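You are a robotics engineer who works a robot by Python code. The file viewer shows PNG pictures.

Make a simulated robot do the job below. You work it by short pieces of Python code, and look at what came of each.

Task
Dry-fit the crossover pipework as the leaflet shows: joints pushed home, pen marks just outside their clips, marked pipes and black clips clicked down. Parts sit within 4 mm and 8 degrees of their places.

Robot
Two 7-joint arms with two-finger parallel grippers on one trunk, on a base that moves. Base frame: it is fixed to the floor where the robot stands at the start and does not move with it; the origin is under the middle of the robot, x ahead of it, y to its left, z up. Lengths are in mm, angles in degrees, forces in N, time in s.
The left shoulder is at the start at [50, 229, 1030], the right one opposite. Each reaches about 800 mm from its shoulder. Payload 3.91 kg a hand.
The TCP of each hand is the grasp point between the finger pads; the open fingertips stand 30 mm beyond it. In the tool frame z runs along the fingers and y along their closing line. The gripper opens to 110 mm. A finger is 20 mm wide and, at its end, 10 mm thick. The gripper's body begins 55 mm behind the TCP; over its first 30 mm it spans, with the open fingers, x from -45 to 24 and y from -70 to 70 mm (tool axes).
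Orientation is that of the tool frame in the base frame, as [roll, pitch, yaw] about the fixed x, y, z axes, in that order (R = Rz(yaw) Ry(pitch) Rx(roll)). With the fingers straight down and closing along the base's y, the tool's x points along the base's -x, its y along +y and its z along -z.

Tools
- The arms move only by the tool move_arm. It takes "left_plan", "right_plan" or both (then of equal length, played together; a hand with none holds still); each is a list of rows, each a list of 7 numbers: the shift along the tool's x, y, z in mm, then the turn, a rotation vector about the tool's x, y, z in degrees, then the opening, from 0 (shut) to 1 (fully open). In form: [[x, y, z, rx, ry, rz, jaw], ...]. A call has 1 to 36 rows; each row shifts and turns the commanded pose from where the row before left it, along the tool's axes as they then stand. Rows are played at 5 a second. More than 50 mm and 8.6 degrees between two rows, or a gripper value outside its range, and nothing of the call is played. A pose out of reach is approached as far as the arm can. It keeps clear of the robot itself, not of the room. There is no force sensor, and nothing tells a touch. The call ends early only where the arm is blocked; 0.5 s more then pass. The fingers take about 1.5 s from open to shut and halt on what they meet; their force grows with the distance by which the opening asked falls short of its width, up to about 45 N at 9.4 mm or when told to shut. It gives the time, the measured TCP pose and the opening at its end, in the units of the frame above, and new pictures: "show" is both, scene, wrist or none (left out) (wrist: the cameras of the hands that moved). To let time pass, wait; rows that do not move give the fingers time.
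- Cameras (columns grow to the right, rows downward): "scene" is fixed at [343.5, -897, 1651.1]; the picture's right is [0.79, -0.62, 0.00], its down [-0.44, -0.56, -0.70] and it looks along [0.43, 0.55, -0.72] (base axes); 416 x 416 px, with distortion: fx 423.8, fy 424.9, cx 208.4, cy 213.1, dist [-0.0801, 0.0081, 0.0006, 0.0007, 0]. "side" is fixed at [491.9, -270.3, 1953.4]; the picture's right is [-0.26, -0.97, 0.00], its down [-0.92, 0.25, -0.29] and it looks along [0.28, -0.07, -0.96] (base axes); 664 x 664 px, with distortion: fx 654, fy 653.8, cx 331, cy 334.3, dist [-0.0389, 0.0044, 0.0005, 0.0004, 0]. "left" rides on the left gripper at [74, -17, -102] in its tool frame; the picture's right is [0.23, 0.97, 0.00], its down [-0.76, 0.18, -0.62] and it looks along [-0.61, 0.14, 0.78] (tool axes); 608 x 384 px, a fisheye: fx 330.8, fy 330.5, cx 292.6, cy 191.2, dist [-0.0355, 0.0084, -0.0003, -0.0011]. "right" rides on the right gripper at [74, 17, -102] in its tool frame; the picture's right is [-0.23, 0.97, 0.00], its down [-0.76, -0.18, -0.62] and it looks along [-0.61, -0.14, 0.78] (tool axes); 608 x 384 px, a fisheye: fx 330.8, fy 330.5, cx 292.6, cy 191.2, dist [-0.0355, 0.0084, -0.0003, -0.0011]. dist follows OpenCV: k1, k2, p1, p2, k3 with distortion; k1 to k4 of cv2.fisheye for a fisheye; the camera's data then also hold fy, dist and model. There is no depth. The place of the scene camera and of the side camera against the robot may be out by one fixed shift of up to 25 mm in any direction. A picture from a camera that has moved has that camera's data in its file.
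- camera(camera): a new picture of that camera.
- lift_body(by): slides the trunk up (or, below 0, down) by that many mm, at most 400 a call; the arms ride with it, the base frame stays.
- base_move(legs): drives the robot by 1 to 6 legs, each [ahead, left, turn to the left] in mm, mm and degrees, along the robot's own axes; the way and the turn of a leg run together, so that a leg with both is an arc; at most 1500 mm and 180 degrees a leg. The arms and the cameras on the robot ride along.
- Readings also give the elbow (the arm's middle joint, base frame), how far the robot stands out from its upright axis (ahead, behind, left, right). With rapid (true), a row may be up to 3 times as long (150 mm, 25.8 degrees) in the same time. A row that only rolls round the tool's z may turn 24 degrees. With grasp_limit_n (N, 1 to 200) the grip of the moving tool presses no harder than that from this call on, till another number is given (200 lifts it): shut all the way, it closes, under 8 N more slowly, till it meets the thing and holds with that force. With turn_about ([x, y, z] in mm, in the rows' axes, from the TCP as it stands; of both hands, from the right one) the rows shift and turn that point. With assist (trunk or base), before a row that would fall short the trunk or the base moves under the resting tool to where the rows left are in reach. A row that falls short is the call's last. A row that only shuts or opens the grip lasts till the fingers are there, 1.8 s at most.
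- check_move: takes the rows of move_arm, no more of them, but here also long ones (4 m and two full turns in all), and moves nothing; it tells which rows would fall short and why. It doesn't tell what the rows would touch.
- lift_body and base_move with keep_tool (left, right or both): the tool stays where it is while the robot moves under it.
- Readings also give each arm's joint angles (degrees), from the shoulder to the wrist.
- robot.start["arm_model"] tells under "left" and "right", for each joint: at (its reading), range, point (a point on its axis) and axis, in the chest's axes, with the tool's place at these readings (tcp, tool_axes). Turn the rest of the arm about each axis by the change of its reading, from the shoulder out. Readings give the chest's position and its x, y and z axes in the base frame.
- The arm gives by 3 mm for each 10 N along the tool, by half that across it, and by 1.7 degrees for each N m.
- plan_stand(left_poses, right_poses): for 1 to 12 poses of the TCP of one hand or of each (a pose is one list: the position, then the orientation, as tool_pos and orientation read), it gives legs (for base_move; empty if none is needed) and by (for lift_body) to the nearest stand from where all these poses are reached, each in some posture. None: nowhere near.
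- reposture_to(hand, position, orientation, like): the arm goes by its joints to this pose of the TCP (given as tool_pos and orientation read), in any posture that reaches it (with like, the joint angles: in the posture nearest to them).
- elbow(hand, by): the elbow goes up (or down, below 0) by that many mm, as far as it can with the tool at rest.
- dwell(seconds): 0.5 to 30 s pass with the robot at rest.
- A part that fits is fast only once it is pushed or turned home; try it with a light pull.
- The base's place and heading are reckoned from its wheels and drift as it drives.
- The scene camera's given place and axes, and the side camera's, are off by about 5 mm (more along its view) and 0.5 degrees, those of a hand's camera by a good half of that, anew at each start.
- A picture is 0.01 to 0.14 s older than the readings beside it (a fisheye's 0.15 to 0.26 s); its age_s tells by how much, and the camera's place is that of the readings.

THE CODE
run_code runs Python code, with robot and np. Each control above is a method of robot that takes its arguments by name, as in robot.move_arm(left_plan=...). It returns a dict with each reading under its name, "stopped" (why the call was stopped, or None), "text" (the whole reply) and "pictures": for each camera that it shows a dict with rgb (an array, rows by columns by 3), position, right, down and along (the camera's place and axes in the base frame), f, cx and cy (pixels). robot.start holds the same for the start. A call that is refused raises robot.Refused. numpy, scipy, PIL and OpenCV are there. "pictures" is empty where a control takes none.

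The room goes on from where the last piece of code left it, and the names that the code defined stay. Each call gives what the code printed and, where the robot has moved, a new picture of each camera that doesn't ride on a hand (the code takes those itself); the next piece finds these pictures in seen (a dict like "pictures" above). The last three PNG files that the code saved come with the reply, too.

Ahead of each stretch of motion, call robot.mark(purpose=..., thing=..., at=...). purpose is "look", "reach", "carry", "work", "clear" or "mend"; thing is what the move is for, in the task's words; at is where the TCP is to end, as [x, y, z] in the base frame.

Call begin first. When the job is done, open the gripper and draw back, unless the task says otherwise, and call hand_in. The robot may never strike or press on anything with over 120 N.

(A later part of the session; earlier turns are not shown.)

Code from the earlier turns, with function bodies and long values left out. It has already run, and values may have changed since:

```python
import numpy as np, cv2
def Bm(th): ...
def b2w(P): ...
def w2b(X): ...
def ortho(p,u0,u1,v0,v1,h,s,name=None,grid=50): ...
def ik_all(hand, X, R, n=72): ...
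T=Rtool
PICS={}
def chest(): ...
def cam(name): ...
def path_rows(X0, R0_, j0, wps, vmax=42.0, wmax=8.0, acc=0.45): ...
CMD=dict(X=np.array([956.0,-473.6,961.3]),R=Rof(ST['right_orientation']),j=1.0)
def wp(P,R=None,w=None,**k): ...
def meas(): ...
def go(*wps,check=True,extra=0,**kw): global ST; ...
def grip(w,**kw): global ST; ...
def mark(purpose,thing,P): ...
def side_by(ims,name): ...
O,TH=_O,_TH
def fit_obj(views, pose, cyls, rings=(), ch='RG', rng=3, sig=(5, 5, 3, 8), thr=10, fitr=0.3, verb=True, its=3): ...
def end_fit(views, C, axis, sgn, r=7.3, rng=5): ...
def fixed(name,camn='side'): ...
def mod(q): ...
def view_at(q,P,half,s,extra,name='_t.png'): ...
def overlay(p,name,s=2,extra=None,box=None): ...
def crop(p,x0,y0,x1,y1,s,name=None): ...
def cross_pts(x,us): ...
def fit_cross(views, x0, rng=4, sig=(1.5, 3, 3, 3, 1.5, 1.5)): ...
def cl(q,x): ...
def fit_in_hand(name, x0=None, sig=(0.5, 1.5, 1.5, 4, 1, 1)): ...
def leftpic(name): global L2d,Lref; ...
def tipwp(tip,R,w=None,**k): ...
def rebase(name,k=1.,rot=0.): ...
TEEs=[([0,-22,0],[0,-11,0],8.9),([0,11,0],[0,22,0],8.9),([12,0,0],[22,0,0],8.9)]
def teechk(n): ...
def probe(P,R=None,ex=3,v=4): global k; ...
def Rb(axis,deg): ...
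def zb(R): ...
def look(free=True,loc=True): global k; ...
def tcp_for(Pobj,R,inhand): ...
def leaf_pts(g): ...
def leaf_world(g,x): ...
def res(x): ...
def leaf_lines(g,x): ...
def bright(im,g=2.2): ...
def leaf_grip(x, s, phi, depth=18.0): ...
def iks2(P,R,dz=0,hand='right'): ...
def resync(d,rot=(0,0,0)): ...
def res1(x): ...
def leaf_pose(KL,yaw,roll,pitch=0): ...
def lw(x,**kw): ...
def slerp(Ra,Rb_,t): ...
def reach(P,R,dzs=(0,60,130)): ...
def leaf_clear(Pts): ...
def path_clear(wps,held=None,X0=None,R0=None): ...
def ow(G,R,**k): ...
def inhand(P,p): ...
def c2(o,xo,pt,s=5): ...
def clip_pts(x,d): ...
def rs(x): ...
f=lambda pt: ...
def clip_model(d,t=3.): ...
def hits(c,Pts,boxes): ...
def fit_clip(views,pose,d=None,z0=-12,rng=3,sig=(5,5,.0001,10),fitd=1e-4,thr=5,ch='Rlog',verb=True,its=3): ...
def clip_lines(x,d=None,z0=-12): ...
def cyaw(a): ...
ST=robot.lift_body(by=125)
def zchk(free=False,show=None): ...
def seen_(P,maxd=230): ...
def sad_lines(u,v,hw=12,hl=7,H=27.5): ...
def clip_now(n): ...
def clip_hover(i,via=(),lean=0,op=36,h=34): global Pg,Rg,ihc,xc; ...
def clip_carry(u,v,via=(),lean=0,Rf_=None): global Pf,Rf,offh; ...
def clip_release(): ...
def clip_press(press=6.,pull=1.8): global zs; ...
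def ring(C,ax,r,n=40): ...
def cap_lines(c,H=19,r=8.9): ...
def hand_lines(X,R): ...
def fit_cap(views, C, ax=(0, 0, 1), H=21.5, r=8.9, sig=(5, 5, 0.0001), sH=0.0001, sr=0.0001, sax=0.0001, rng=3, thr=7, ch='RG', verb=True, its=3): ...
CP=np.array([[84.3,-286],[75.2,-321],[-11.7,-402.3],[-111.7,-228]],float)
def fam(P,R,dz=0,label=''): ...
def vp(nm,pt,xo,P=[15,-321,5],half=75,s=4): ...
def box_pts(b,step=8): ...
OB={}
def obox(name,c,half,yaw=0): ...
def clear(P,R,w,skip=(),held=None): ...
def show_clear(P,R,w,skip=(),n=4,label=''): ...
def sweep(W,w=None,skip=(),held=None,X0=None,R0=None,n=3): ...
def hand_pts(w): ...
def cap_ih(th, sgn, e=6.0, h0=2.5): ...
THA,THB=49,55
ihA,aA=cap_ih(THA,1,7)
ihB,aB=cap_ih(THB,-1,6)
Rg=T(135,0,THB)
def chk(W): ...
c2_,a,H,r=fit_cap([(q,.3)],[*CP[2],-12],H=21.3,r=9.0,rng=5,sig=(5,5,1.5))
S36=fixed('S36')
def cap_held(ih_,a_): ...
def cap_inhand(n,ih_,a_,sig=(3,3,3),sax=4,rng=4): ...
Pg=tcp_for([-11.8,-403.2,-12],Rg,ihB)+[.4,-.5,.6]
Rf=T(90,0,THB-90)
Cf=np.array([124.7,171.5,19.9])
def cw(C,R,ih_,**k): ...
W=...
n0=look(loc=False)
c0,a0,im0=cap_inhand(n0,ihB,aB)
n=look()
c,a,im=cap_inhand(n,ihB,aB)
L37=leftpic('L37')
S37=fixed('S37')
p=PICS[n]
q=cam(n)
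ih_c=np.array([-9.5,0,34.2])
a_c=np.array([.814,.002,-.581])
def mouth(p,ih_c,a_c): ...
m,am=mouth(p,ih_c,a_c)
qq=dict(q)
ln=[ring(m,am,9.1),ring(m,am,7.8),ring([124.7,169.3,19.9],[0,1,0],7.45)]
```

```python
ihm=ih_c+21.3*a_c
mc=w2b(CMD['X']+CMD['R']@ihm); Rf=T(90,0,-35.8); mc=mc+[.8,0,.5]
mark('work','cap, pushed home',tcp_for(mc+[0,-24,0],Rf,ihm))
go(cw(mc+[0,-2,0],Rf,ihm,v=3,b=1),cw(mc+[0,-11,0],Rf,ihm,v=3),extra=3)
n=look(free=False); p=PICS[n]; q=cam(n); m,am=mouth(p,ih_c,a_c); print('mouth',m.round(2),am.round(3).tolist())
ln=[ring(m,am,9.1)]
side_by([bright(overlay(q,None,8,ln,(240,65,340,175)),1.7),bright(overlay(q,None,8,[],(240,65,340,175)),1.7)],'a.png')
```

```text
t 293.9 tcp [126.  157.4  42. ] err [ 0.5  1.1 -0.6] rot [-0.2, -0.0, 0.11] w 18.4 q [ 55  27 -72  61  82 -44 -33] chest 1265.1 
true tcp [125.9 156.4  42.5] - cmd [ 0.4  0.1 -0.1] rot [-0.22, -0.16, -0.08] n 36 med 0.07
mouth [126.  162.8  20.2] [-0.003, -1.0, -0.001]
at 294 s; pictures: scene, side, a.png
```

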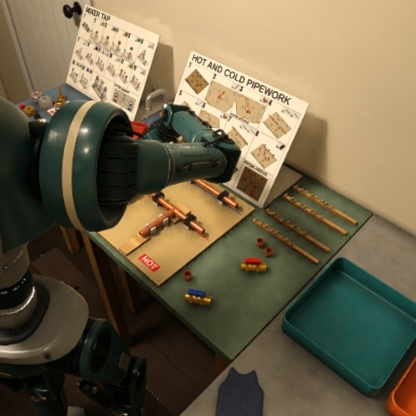

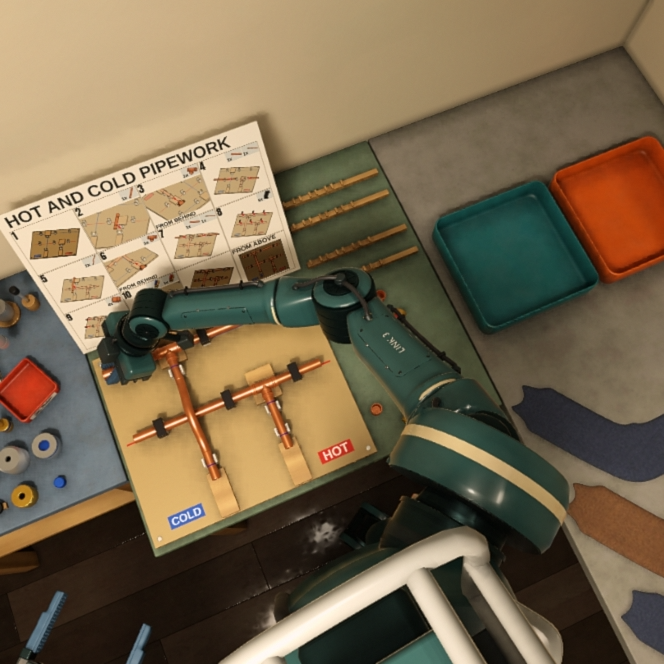

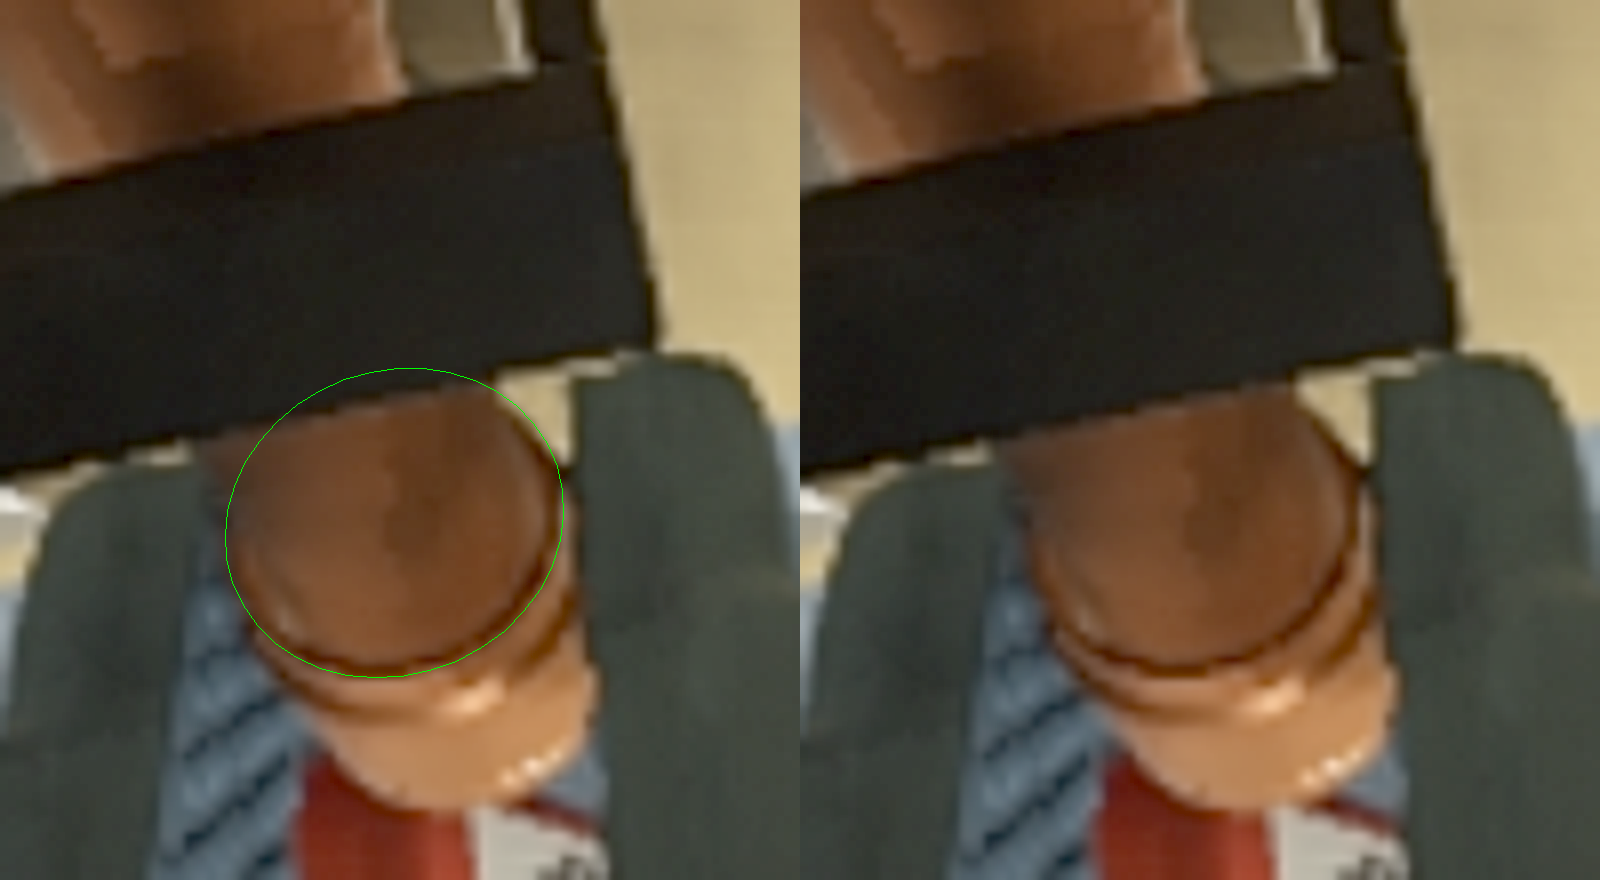

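```python
def push_to(v,du=0,dz=0,ax=1):
    M_=mc.copy(); M_[ax]=v; M_[1-ax]+=du; M_[2]+=dz
    go(cw(M_,Rf,ihm,v=4),extra=2); n=look(free=False); p=PICS[n]; m=w2b(p['Xt']+p['Rt']@ihm); print('   mouth',m.round(2),'lag',round(m[ax]-v,2)); return m,n
m,n=push_to(152.5,du=-.3)
if m[1]-152.5<1.6: m,n=push_to(147.3,du=-.3)
bright(overlay(cam(n),None,6,[],(220,45,360,195)),1.7).save('a.png')
```

```text
t 295.0 tcp [125.8 147.1  42.4] err [ 0.6  1.  -0.2] rot [-0.2, -0.0, 0.11] w 18.4 q [ 55  29 -72  63  82 -44 -32] chest 1265.1 
true tcp [126.  147.3  42.4] - cmd [ 0.8  1.2 -0.2] rot [-0.32, -0.16, -0.08] n 38 med 0.12
   mouth [126.  153.5  20.1] lag 1.04
t 295.9 tcp [124.  145.9  43.2] err [-1.2  5.   0.6] rot [0.4, 0.0, 0.21] w 18.4 q [ 54  30 -71  64  82 -44 -33] chest 1265.1 
true tcp [124.9 143.9  42.9] - cmd [-0.3  3.   0.3] rot [0.15, -0.28, -0.2] n 38 med 0.1
   mouth [125.  150.4  20.6] lag 3.07
at 296 s; pictures: scene, side, a.png
```

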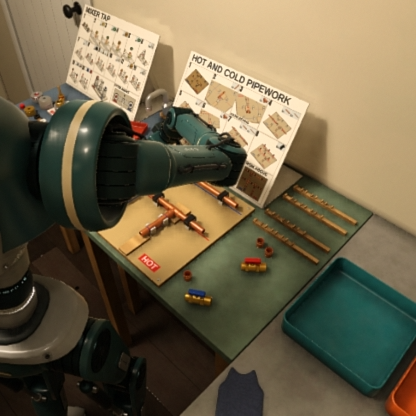

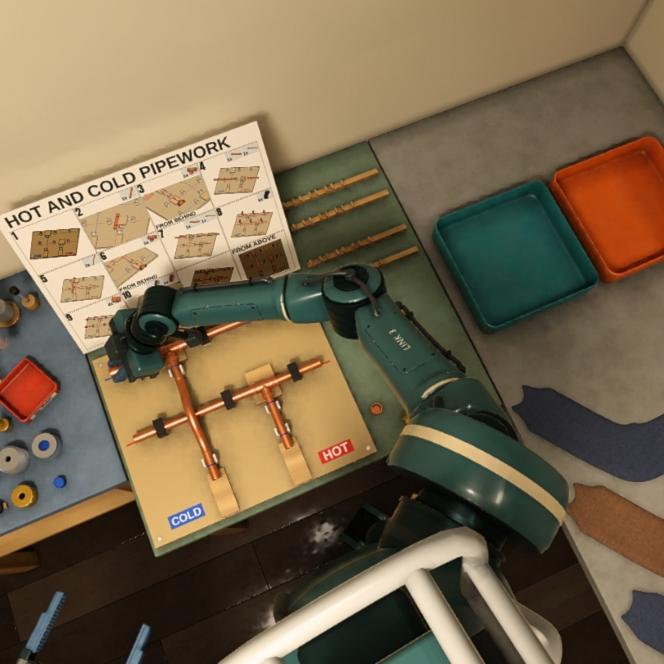

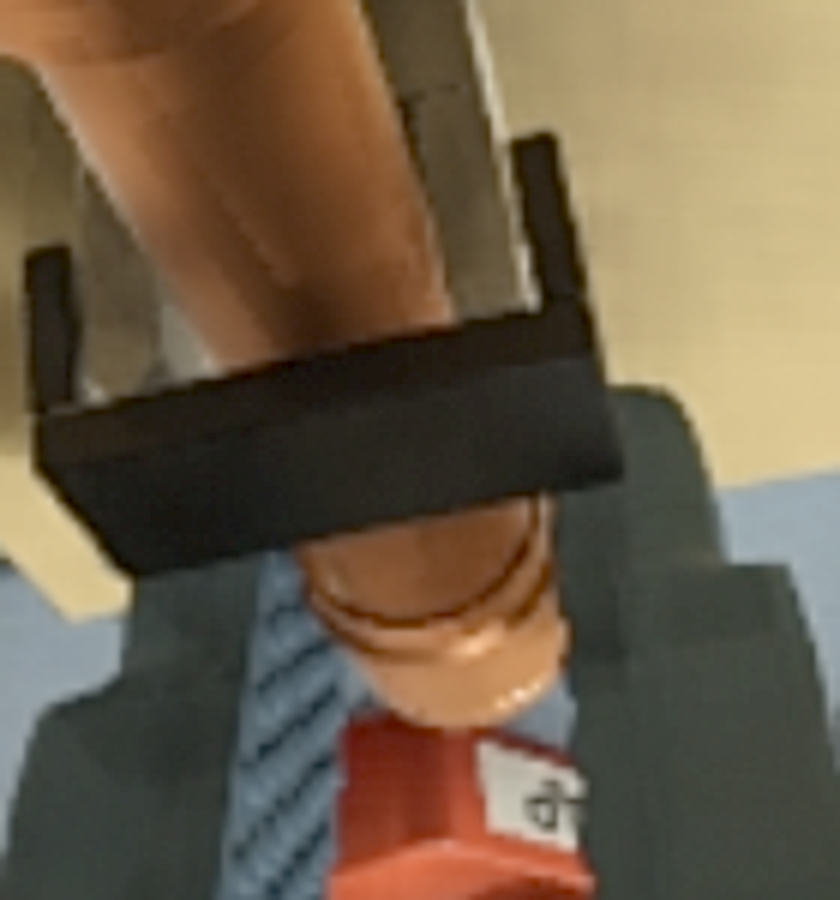

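```python
def track(W,X0=None,R0=None,q0=None):
    R=CMD['R'] if R0 is None else R0; WW=[]
    for a in W:
        a=dict(a); a['R']=R if a['R'] is None else a['R']; a['j']=0; R=a['R']; WW.append(a)
    ps=path_rows(CMD['X'] if X0 is None else b2w(X0),CMD['R'] if R0 is None else R0,0,WW); q=np.array(ST['right_joint angles']) if q0 is None else np.array(q0,float); Q=[]; mx=0
    C,Rc=chest()
    for X,R,j in ps:
        sol=[a for a in ik_all('right',Rc.T@(X-C),Rc.T@R,90) if a[2]>2]
        if not sol: print('no ik at',w2b(X).round()); return
        b=min(sol,key=lambda a:(((a[0]-q)*[2,2,2,1,1,1,1])**2).sum())[0]; mx=max(mx,np.abs(b-q).max()); q=b; Q.append(q)
    Q=np.array(Q); print('track: max step',round(mx),'min',Q.min(0).round().astype(int).tolist(),'max',Q.max(0).round().astype(int).tolist(),'end',Q[-1].round().astype(int).tolist()); return Q[-1]
M_=mc.copy(); M_[1]=150.6; M_[0]-=.3
go(cw(M_,Rf,ihm,v=4)); mark('clear','cap',w2b(CMD['X'])+[0,0,40]); grip(27)
P=w2b(CMD['X']); Rg=T(-8,0,-THA); Pg=tcp_for([*CP[0],-12],Rg,ihA)
W=[wp(P+[0,-2,42],None,v=25,b=18),wp([100,-70,118],T(50,0,-18),25,b=70),wp([72,-255,100],T(0,0,-40),24,b=28),wp(Pg+[0,0,29],Rg,24,v=28)]
sweep(W,skip=('cold',)); qe=track(W)
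mark('reach','cap',Pg)
go(*W,extra=3)
n=look(); q=cam(n); p=PICS[n]
if 'Xt' not in p: p['Xt'],p['Rt']=p['X'],p['R']
S38=fixed('S38')
c,a,H,r=fit_cap([(q,.3)],[*CP[0],-12],H=21.3,r=9.1,rng=5)
c2_,a,H,r=fit_cap([(q,.3)],[*CP[0],-12],H=21.3,r=9.1,rng=5,sig=(.7,5,2))
side_by([bright(overlay(q,None,4,[ring(c2_,a,r),ring(c2_+a*H,a,r)],(170,0,420,200)),1.5),ortho(S38,90,160,100,200,20,8)],'a.png')
```

```text
t 296.7 tcp [125.2 144.6  42.1] err [ 0.   0.4 -0.5] rot [0.1, 0.0, 0.11] w 18.4 q [ 54  30 -71  63  82 -44 -33] chest 1265.1 
t 297.3 tcp [125.4 144.3  42. ] err [ 0.2  0.2 -0.6] rot [0.1, 0.0, 0.11] w 27.4 q [ 54  30 -71  63  82 -44 -33] chest 1265.1 
rows 17 [(10.5, 16, ('fing', 'cap0')), (11.4, 16, ('fing', 'cap1')), (13.6, 0, ('fing', 'clip124_122'))]
track: max step 121 min [-42, 30, -121, 65, -13, -69, -31] max [79, 88, -3, 130, 80, -46, 112] end [-33, 70, -19, 123, -13, -69, 112]
t 301.4 tcp [  63.6 -282.5   45.2] err [-0.2  0.6 -1.5] rot [-0.08, -0.09, -0.06] w 24.9 q [ 22  82 -82 123 -10 -73 129] chest 1265.6 
true tcp [  64.  -284.5   47.6] - cmd [ 0.2 -1.4  0.9] rot [-0.15, -0.41, -0.23] n 20 med 0.12
[  90.63 -289.85  -12.     21.3     9.1 ] ax [0.0, -0.0, 1.0] n [11] med 0.4
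[  87.5  -289.06  -12.01   21.3     9.1 ] ax [0.0, -0.0, 1.0] n [8] med 0.4
at 301 s; pictures: scene, side, a.png
```

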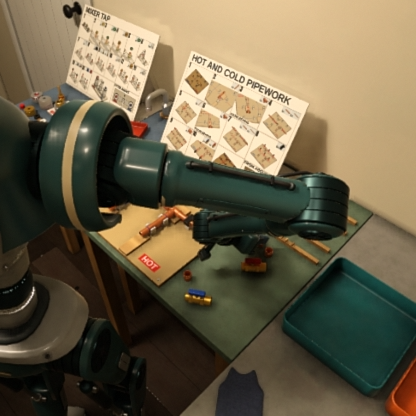

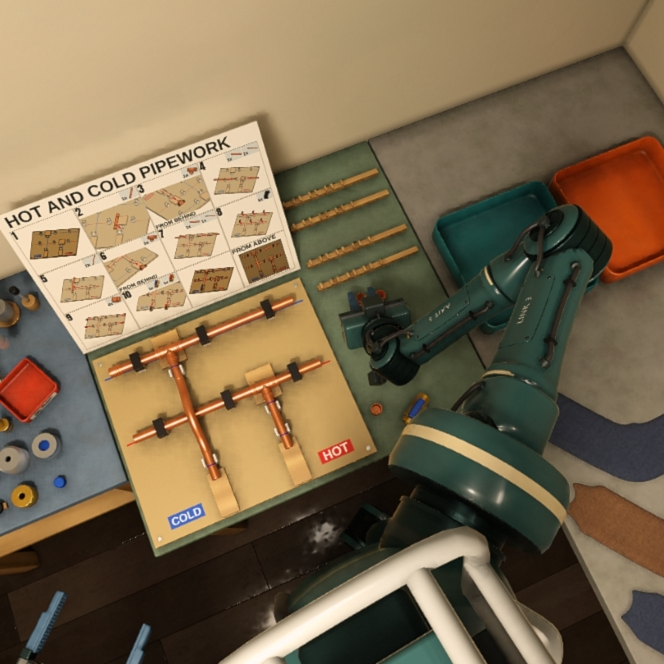

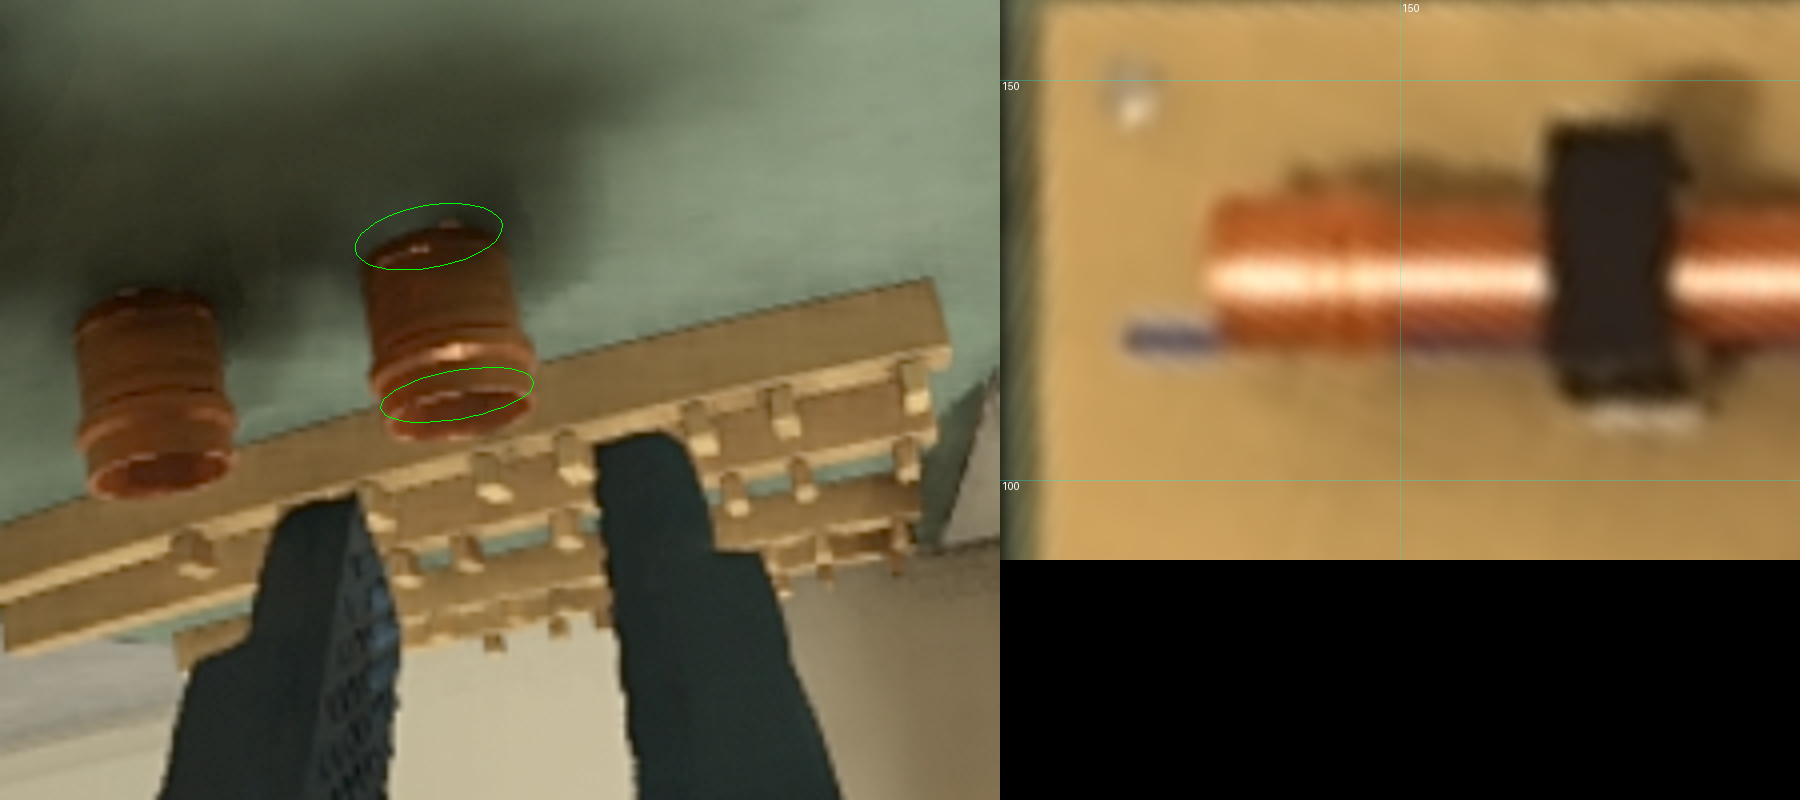

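```python
p['e']=np.zeros(6); p['Xt'],p['Rt']=p['X'],p['R']; q=cam(n); print(w2b(p['X']),w2b(CMD['X']))
for i in (0,1):
    c2_,a,H,r=fit_cap([(q,.3)],[*CP[i],-12],H=21.3,r=9.1,rng=6,sig=(.7,5,3),its=4)
    c3_,a,H,r=fit_cap([(q,.3)],c2_,H=21.3,r=9.0,rng=3,sig=(5,5,3),its=3)
    if i==0: c2k=c2_
bright(overlay(q,None,4,[ring(c2k,a,r),ring(c2k+a*H,a,r)],(170,0,420,200)),1.5).save('a.png')
```

```text
[  63.8 -282.9   46.3] [  63.8 -283.1   46.7]
[  85.53 -286.85  -10.24   21.3     9.1 ] ax [-0.0, 0.0, 1.0] n [27] med 0.6
[  85.31 -286.79  -10.12   21.3     9.  ] ax [-0.0, 0.0, 1.0] n [28] med 0.39
[  79.28 -323.19  -11.16   21.3     9.1 ] ax [-0.0, 0.0, 1.0] n [22] med 0.28
[  78.7  -322.88  -10.93   21.3     9.  ] ax [-0.0, 0.0, 1.0] n [22] med 0.21
at 301 s; pictures: a.png
```

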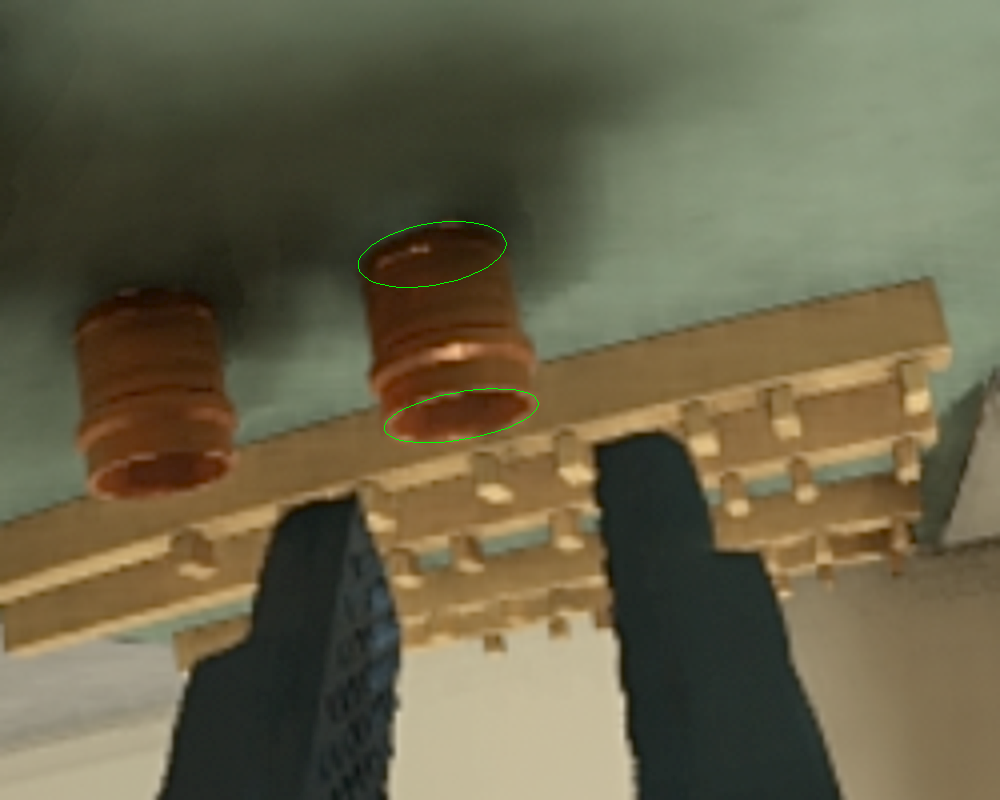

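```python
Pg=tcp_for([84.7,-286.5,-12],Rg,ihA)+[0,0,1.1]
Rf=T(90,0,90-THA); Cf=np.array([124.9,-173.5,19.9])
W=[wp(Pg+[0,0,42],Rg,v=25,b=18),wp([95,-235,100],T(40,0,-5),b=30),cw(Cf+[0,-24,48],Rf,ihA,b=20),cw(Cf+[0,-24,0],Rf,ihA,v=20)]
sweep(W,w=18,skip=('cap0','table'),held=cap_held(ihA,aA),X0=Pg,R0=Rg,n=5)
go(wp(Pg,Rg,23.5,v=12),extra=1); grip(0)
n0=look(loc=False); c0,a0,im0=cap_inhand(n0,ihA,aA,sig=(1,3,3)); ih_c=((b2w(c0)-PICS[n0]['X'])@PICS[n0]['R']); a_c=Bm(TH)@a0@PICS[n0]['R']; print('in hand',ih_c.round(2),a_c.round(3).tolist(),'plan',ihA.round(2),aA.round(3).tolist())
mark('carry','cap',tcp_for(Cf,Rf,ihA))
go(*W,extra=3)
n=look(); c,a,im=cap_inhand(n,ihA,aA,sig=(3,3,1)); L39=leftpic('L39'); S39=fixed('S39'); C39=fixed('C39','scene')
ln=[ring(c,a,9),ring(c+a*21.3,a,9),ring([124.9,-170.8,19.9],[0,1,0],7.5)]
side_by([im0,im],'a.png'); side_by([view_at(C39,[124,-180,20],22,16,ln),view_at(S39,[124,-180,20],25,14,ln)],'b.png')
```

```text
rows 21 [(0.7, 20, ('fing', 'cold')), (5.5, 19, ('held', 'cold')), (6.9, 0, ('fing', 'cap1')), (10.5, 20, ('held', 'board')), (16.3, 0, ('rail', 'redl'))]
t 302.6 tcp [  64.4 -282.6   18.5] err [ 0.2  1.  -0.3] rot [-0.01, -0.1, -0.09] w 23.7 q [ 25  78 -88 118 -12 -72 132] chest 1261.9 
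t 303.2 tcp [  64.3 -282.9   18.1] err [ 0.   0.7 -0.7] rot [0.04, -0.21, -0.01] w 18.2 q [ 25  78 -88 118 -12 -72 132] chest 1262.0 
[  84.92 -286.72  -10.84   21.3     9.1 ] ax [-0.01, 0.008, 1.0] n [7] med 0.14
in hand [ 8.7 -0.4 35. ] [-0.749, 0.007, -0.662] plan [ 8.9  0.  35.1] [-0.755, 0.0, -0.656]
t 308.1 tcp [ 124.8 -166.8   39.8] err [-0.1  0.9 -0.7] rot [0.1, 0.15, -0.22] w 18.2 q [  57   43  -84   74   56 -106  -20] chest 1262.1 
true tcp [ 124.6 -166.    39.6] - cmd [-0.3  1.7 -1. ] rot [0.21, 0.12, -0.08] n 29 med 0.07
[ 123.8  -195.44   18.64   21.3     9.1 ] ax [0.039, 0.999, 0.009] n [12] med 0.17
reg [-0.25, -0.11, 0.28, 0.01, 0.03, -0.03] 136 0.285
at 308 s; pictures: scene, side, a.png, b.png
```

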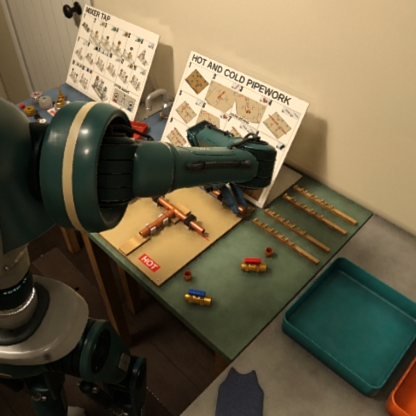

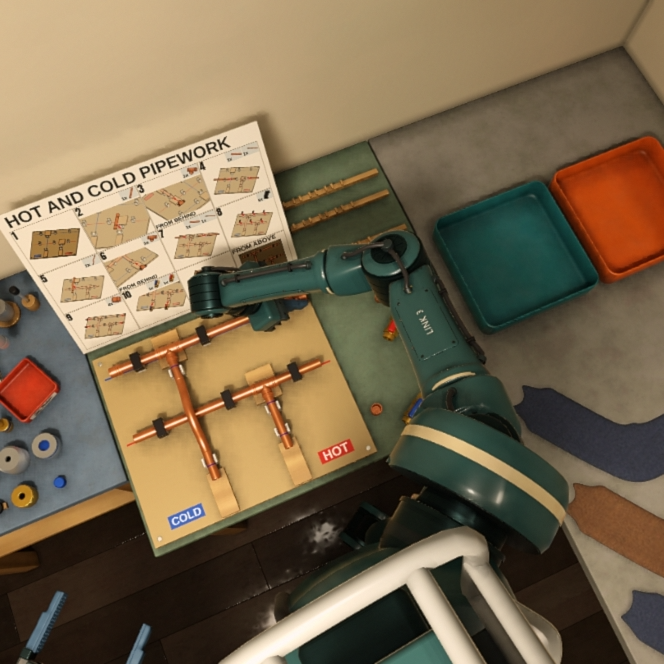

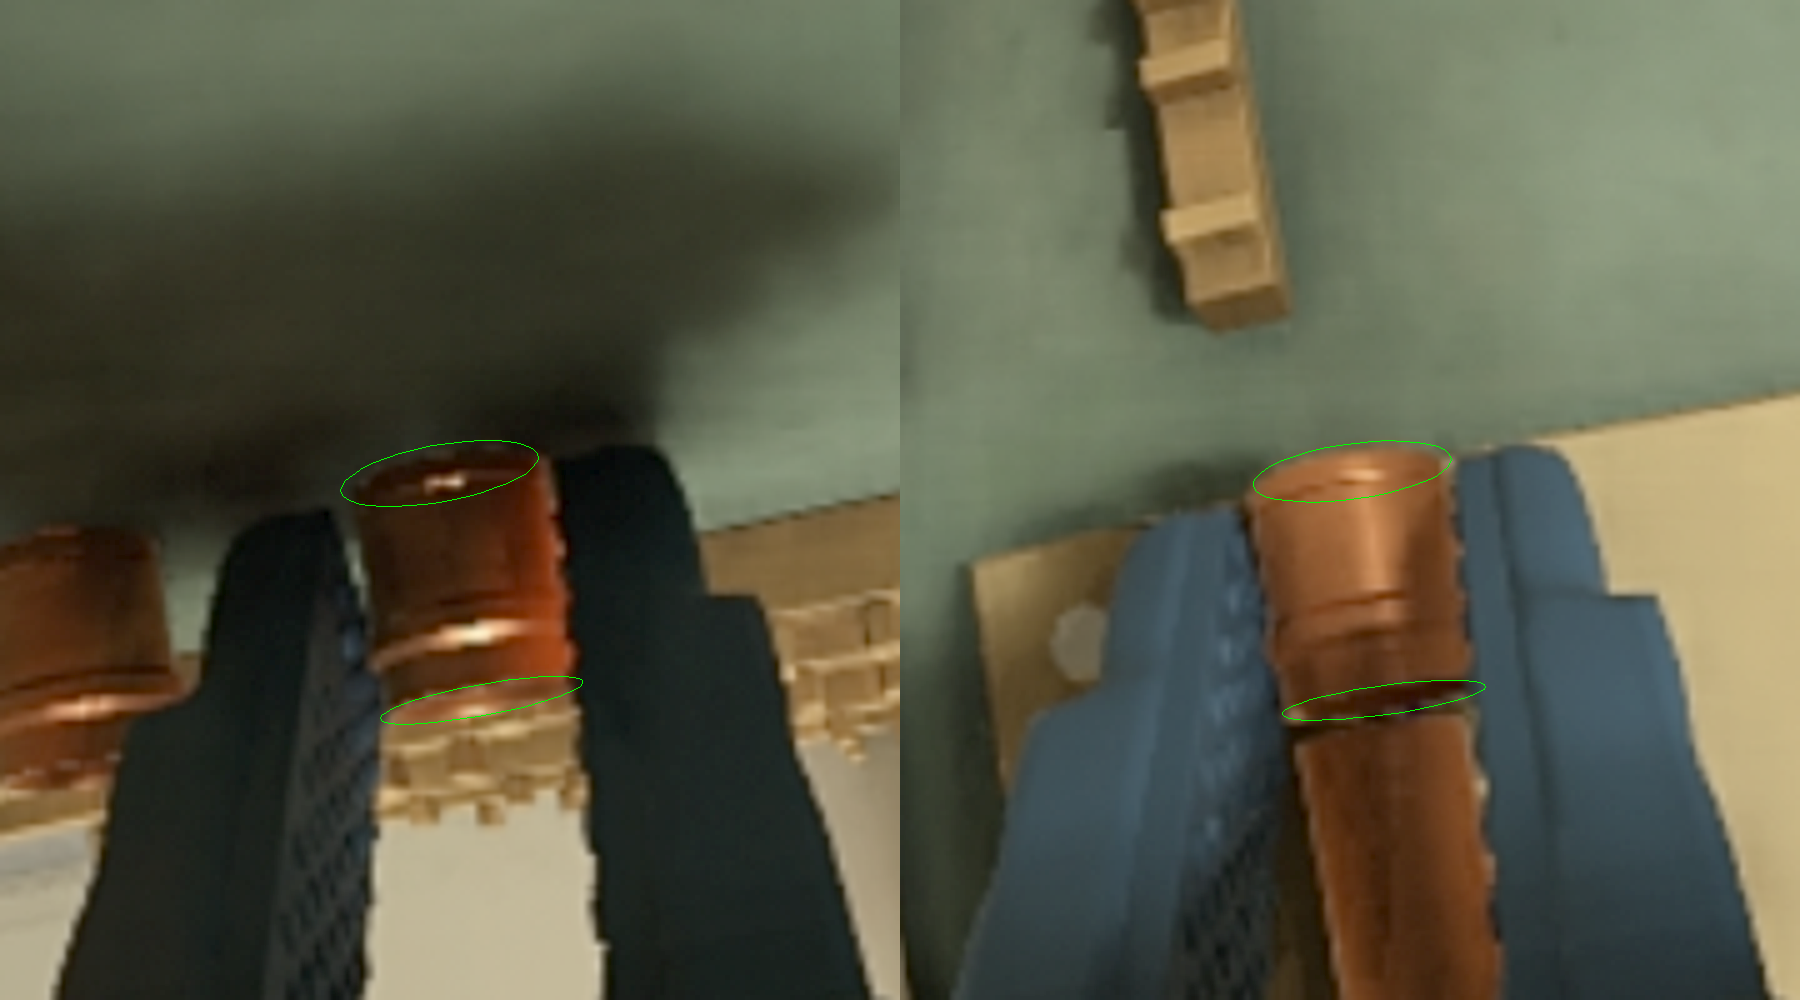

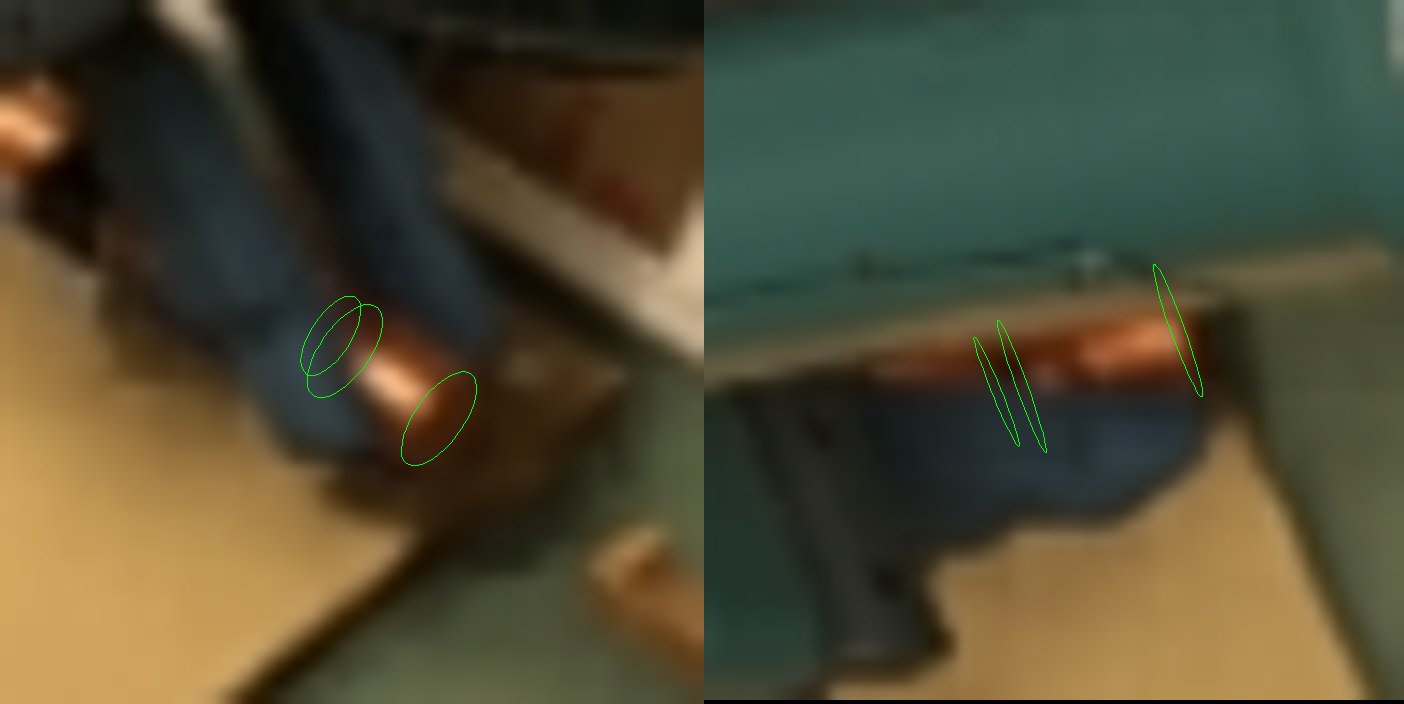

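```python
ihm=ihA+21.3*aA
mc=w2b(CMD['X']+CMD['R']@ihm)+[.2,0,.9]; print(mc)
mark('work','cap, pushed home',tcp_for(mc+[0,24,0],Rf,ihm))
go(cw(mc+[0,.8,0],Rf,ihm,v=2,b=.5),cw(mc+[0,9,0],Rf,ihm,v=3),extra=3)
n=look(free=False); p=PICS[n]; q=cam(n); m=w2b(p['Xt']+p['Rt']@ihm); print('mouth',m.round(2))
bright(overlay(q,None,6,[],(220,60,360,220)),1.5).save('a.png')
```

```text
[ 125.1 -176.2   20.8]
t 309.8 tcp [ 125.7 -157.8   41.5] err [0.6 1.  0.1] rot [-0.1, 0.23, -0.09] w 18.2 q [  57   42  -83   73   56 -107  -20] chest 1262.1 
true tcp [ 126.4 -158.2   41. ] - cmd [ 1.3  0.5 -0.5] rot [0.01, 0.45, -0.22] n 40 med 0.09
mouth [ 126.2 -166.7   20.4]
at 310 s; pictures: scene, side, a.png
```

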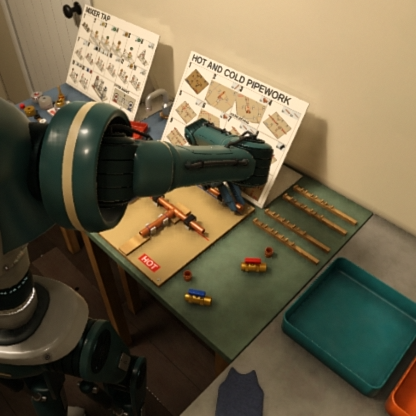

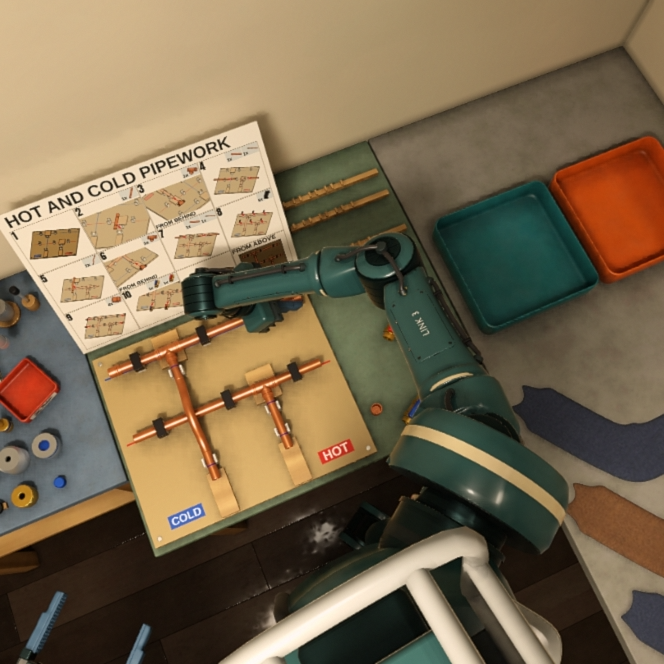

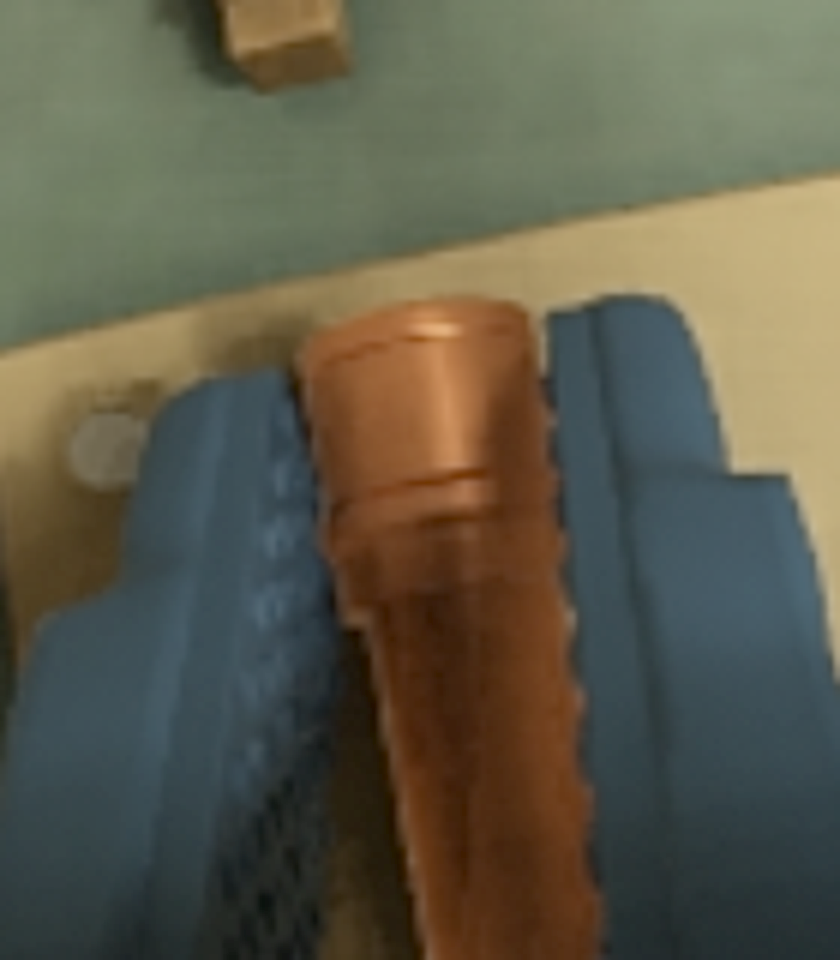

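```python
m,n=push_to(-148.7,du=-.3,dz=-.2)
S40=fixed('S40')
print(fit_obj([(S40,.3)],[124.6,64.7,19.9,180],TEEs,[],rng=2,sig=(5,5,.0001,8),verb=False).round(2))
print('left cap end',173+end_fit([S38,S39,S40],[125,173,19.9],[0,1,0],1,r=8.9,rng=4))
bright(overlay(cam(n),None,6,[],(220,60,360,220)),1.5).save('a.png')
```

```text
t 311.2 tcp [ 125.3 -142.    42. ] err [ 0.5 -1.8  0.8] rot [-0.5, 0.15, -0.42] w 18.2 q [  58   39  -83   70   56 -108  -20] chest 1263.0 
true tcp [ 125.6 -142.8   40.9] - cmd [ 0.8 -2.5 -0.4] rot [-0.54, 0.16, -0.33] n 45 med 0.1
   mouth [ 125.5 -151.4   20.3] lag -2.7
[124.9  65.8  19.9 181.6]
left cap end [172.3 172.3 173.8]
at 311 s; pictures: scene, side, a.png
```

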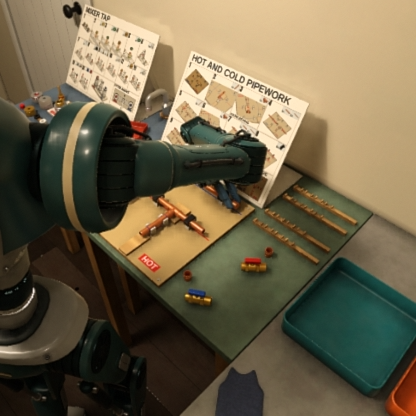

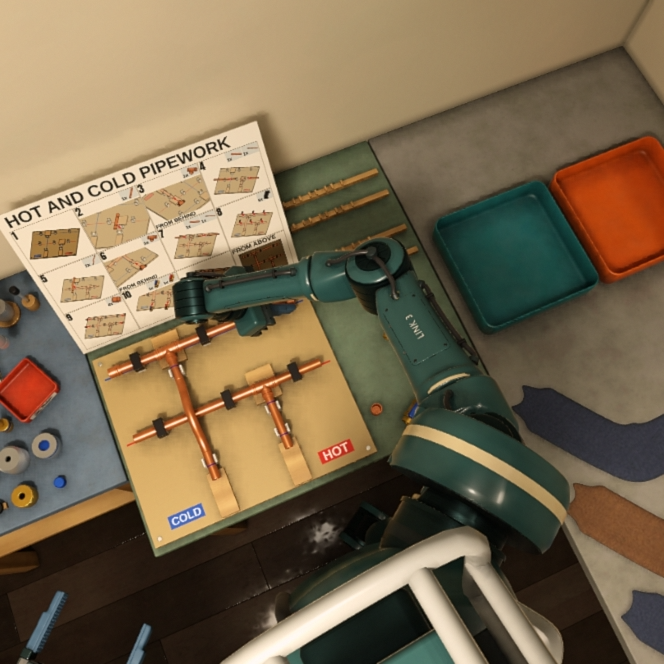

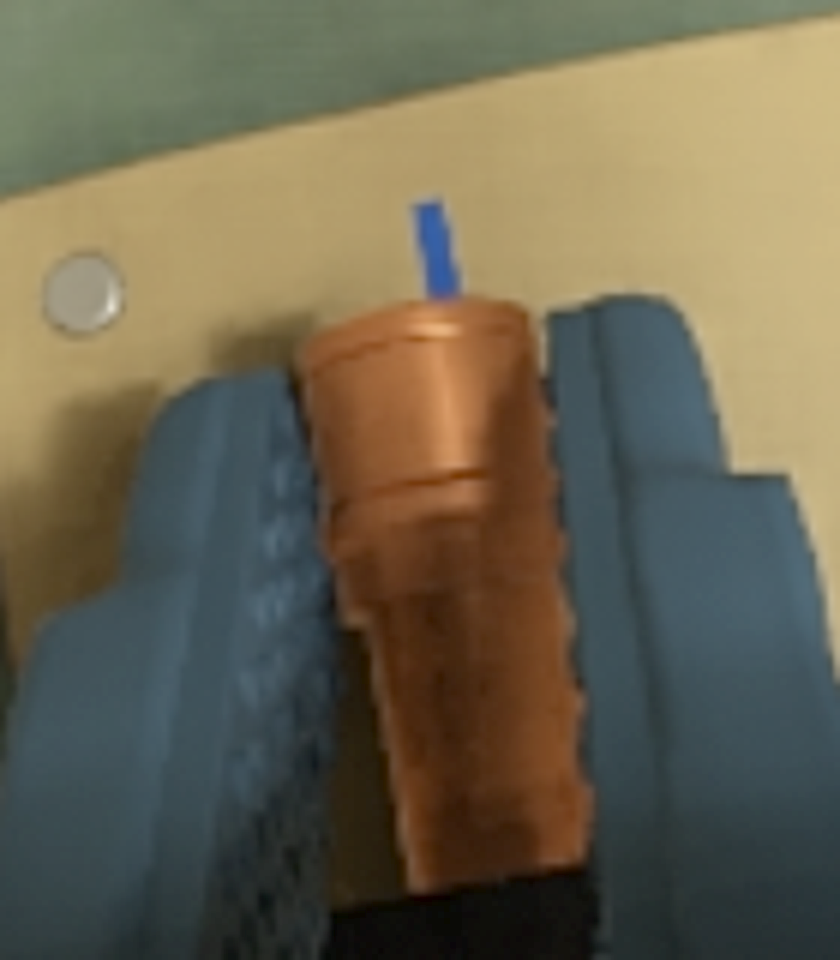

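```python
M_=mc+[-.1,0,-.1]; M_[1]=-151.6
go(cw(M_,Rf,ihm,v=4)); mark('clear','cap',w2b(CMD['X'])+[0,0,40]); grip(27)
OB.pop('cap0'); OB.pop('cap2')
P=w2b(CMD['X']); Rg=T(114,0,THB); Pg=tcp_for([75.4,-321.2,-12],Rg,ihB)
W=[wp(P+[0,-3,36],None,v=25,b=18),wp([85,-255,78],T(106,0,50),25,b=30),wp(Pg+[0,0,30],Rg,25,v=28)]
sweep(W,skip=('cold',)); show_clear(Pg,Rg,25,('cap1','table'))
mark('reach','cap',Pg)
go(*W,extra=3)
n=look(); q=cam(n); p=PICS[n]
if 'Xt' not in p: p['Xt'],p['Rt']=p['X'],p['R']
c,a,H,r=fit_cap([(q,.3)],[75.4,-321.2,-12],H=21.3,r=9.1,rng=5)
bright(overlay(q,None,4,[ring(c,a,r),ring(c+a*H,a,r)],(170,0,420,240)),1.5).save('a.png')
```

```text
t 311.6 tcp [ 125.3 -142.1   42. ] err [0.3 1.  0.7] rot [-0.4, 0.08, -0.15] w 18.2 q [  58   39  -83   71   56 -108  -20] chest 1263.0 
t 312.4 tcp [ 124.6 -142.    42.2] err [-0.4  1.1  0.9] rot [0.3, 0.0, 0.01] w 27.4 q [  58   39  -83   71   56 -108  -20] chest 1263.4 
rows 8 [(11.2, 7, ('fing', 'cap1')), (12.3, 0, ('fing', 'clip124_-122')), (16.3, 7, ('fing', 'redv'))]
 [(10.8, 'fing', 'redv'), (14.4, 'fing', 'redl'), (23.6, 'box', 'board'), (27.1, 'rail', 'redl')]
t 314.7 tcp [  67.1 -299.    44.7] err [ 0.7  1.8 -1.2] rot [0.11, 0.24, -0.33] w 24.6 q [  55   63 -103  105   38 -105  -20] chest 1266.2 
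few lines 0
[  76.01 -323.18  -12.     21.3     9.1 ] ax [0.0, 0.0, 1.0] n [27] med 0.32
at 315 s; pictures: scene, side, a.png
```

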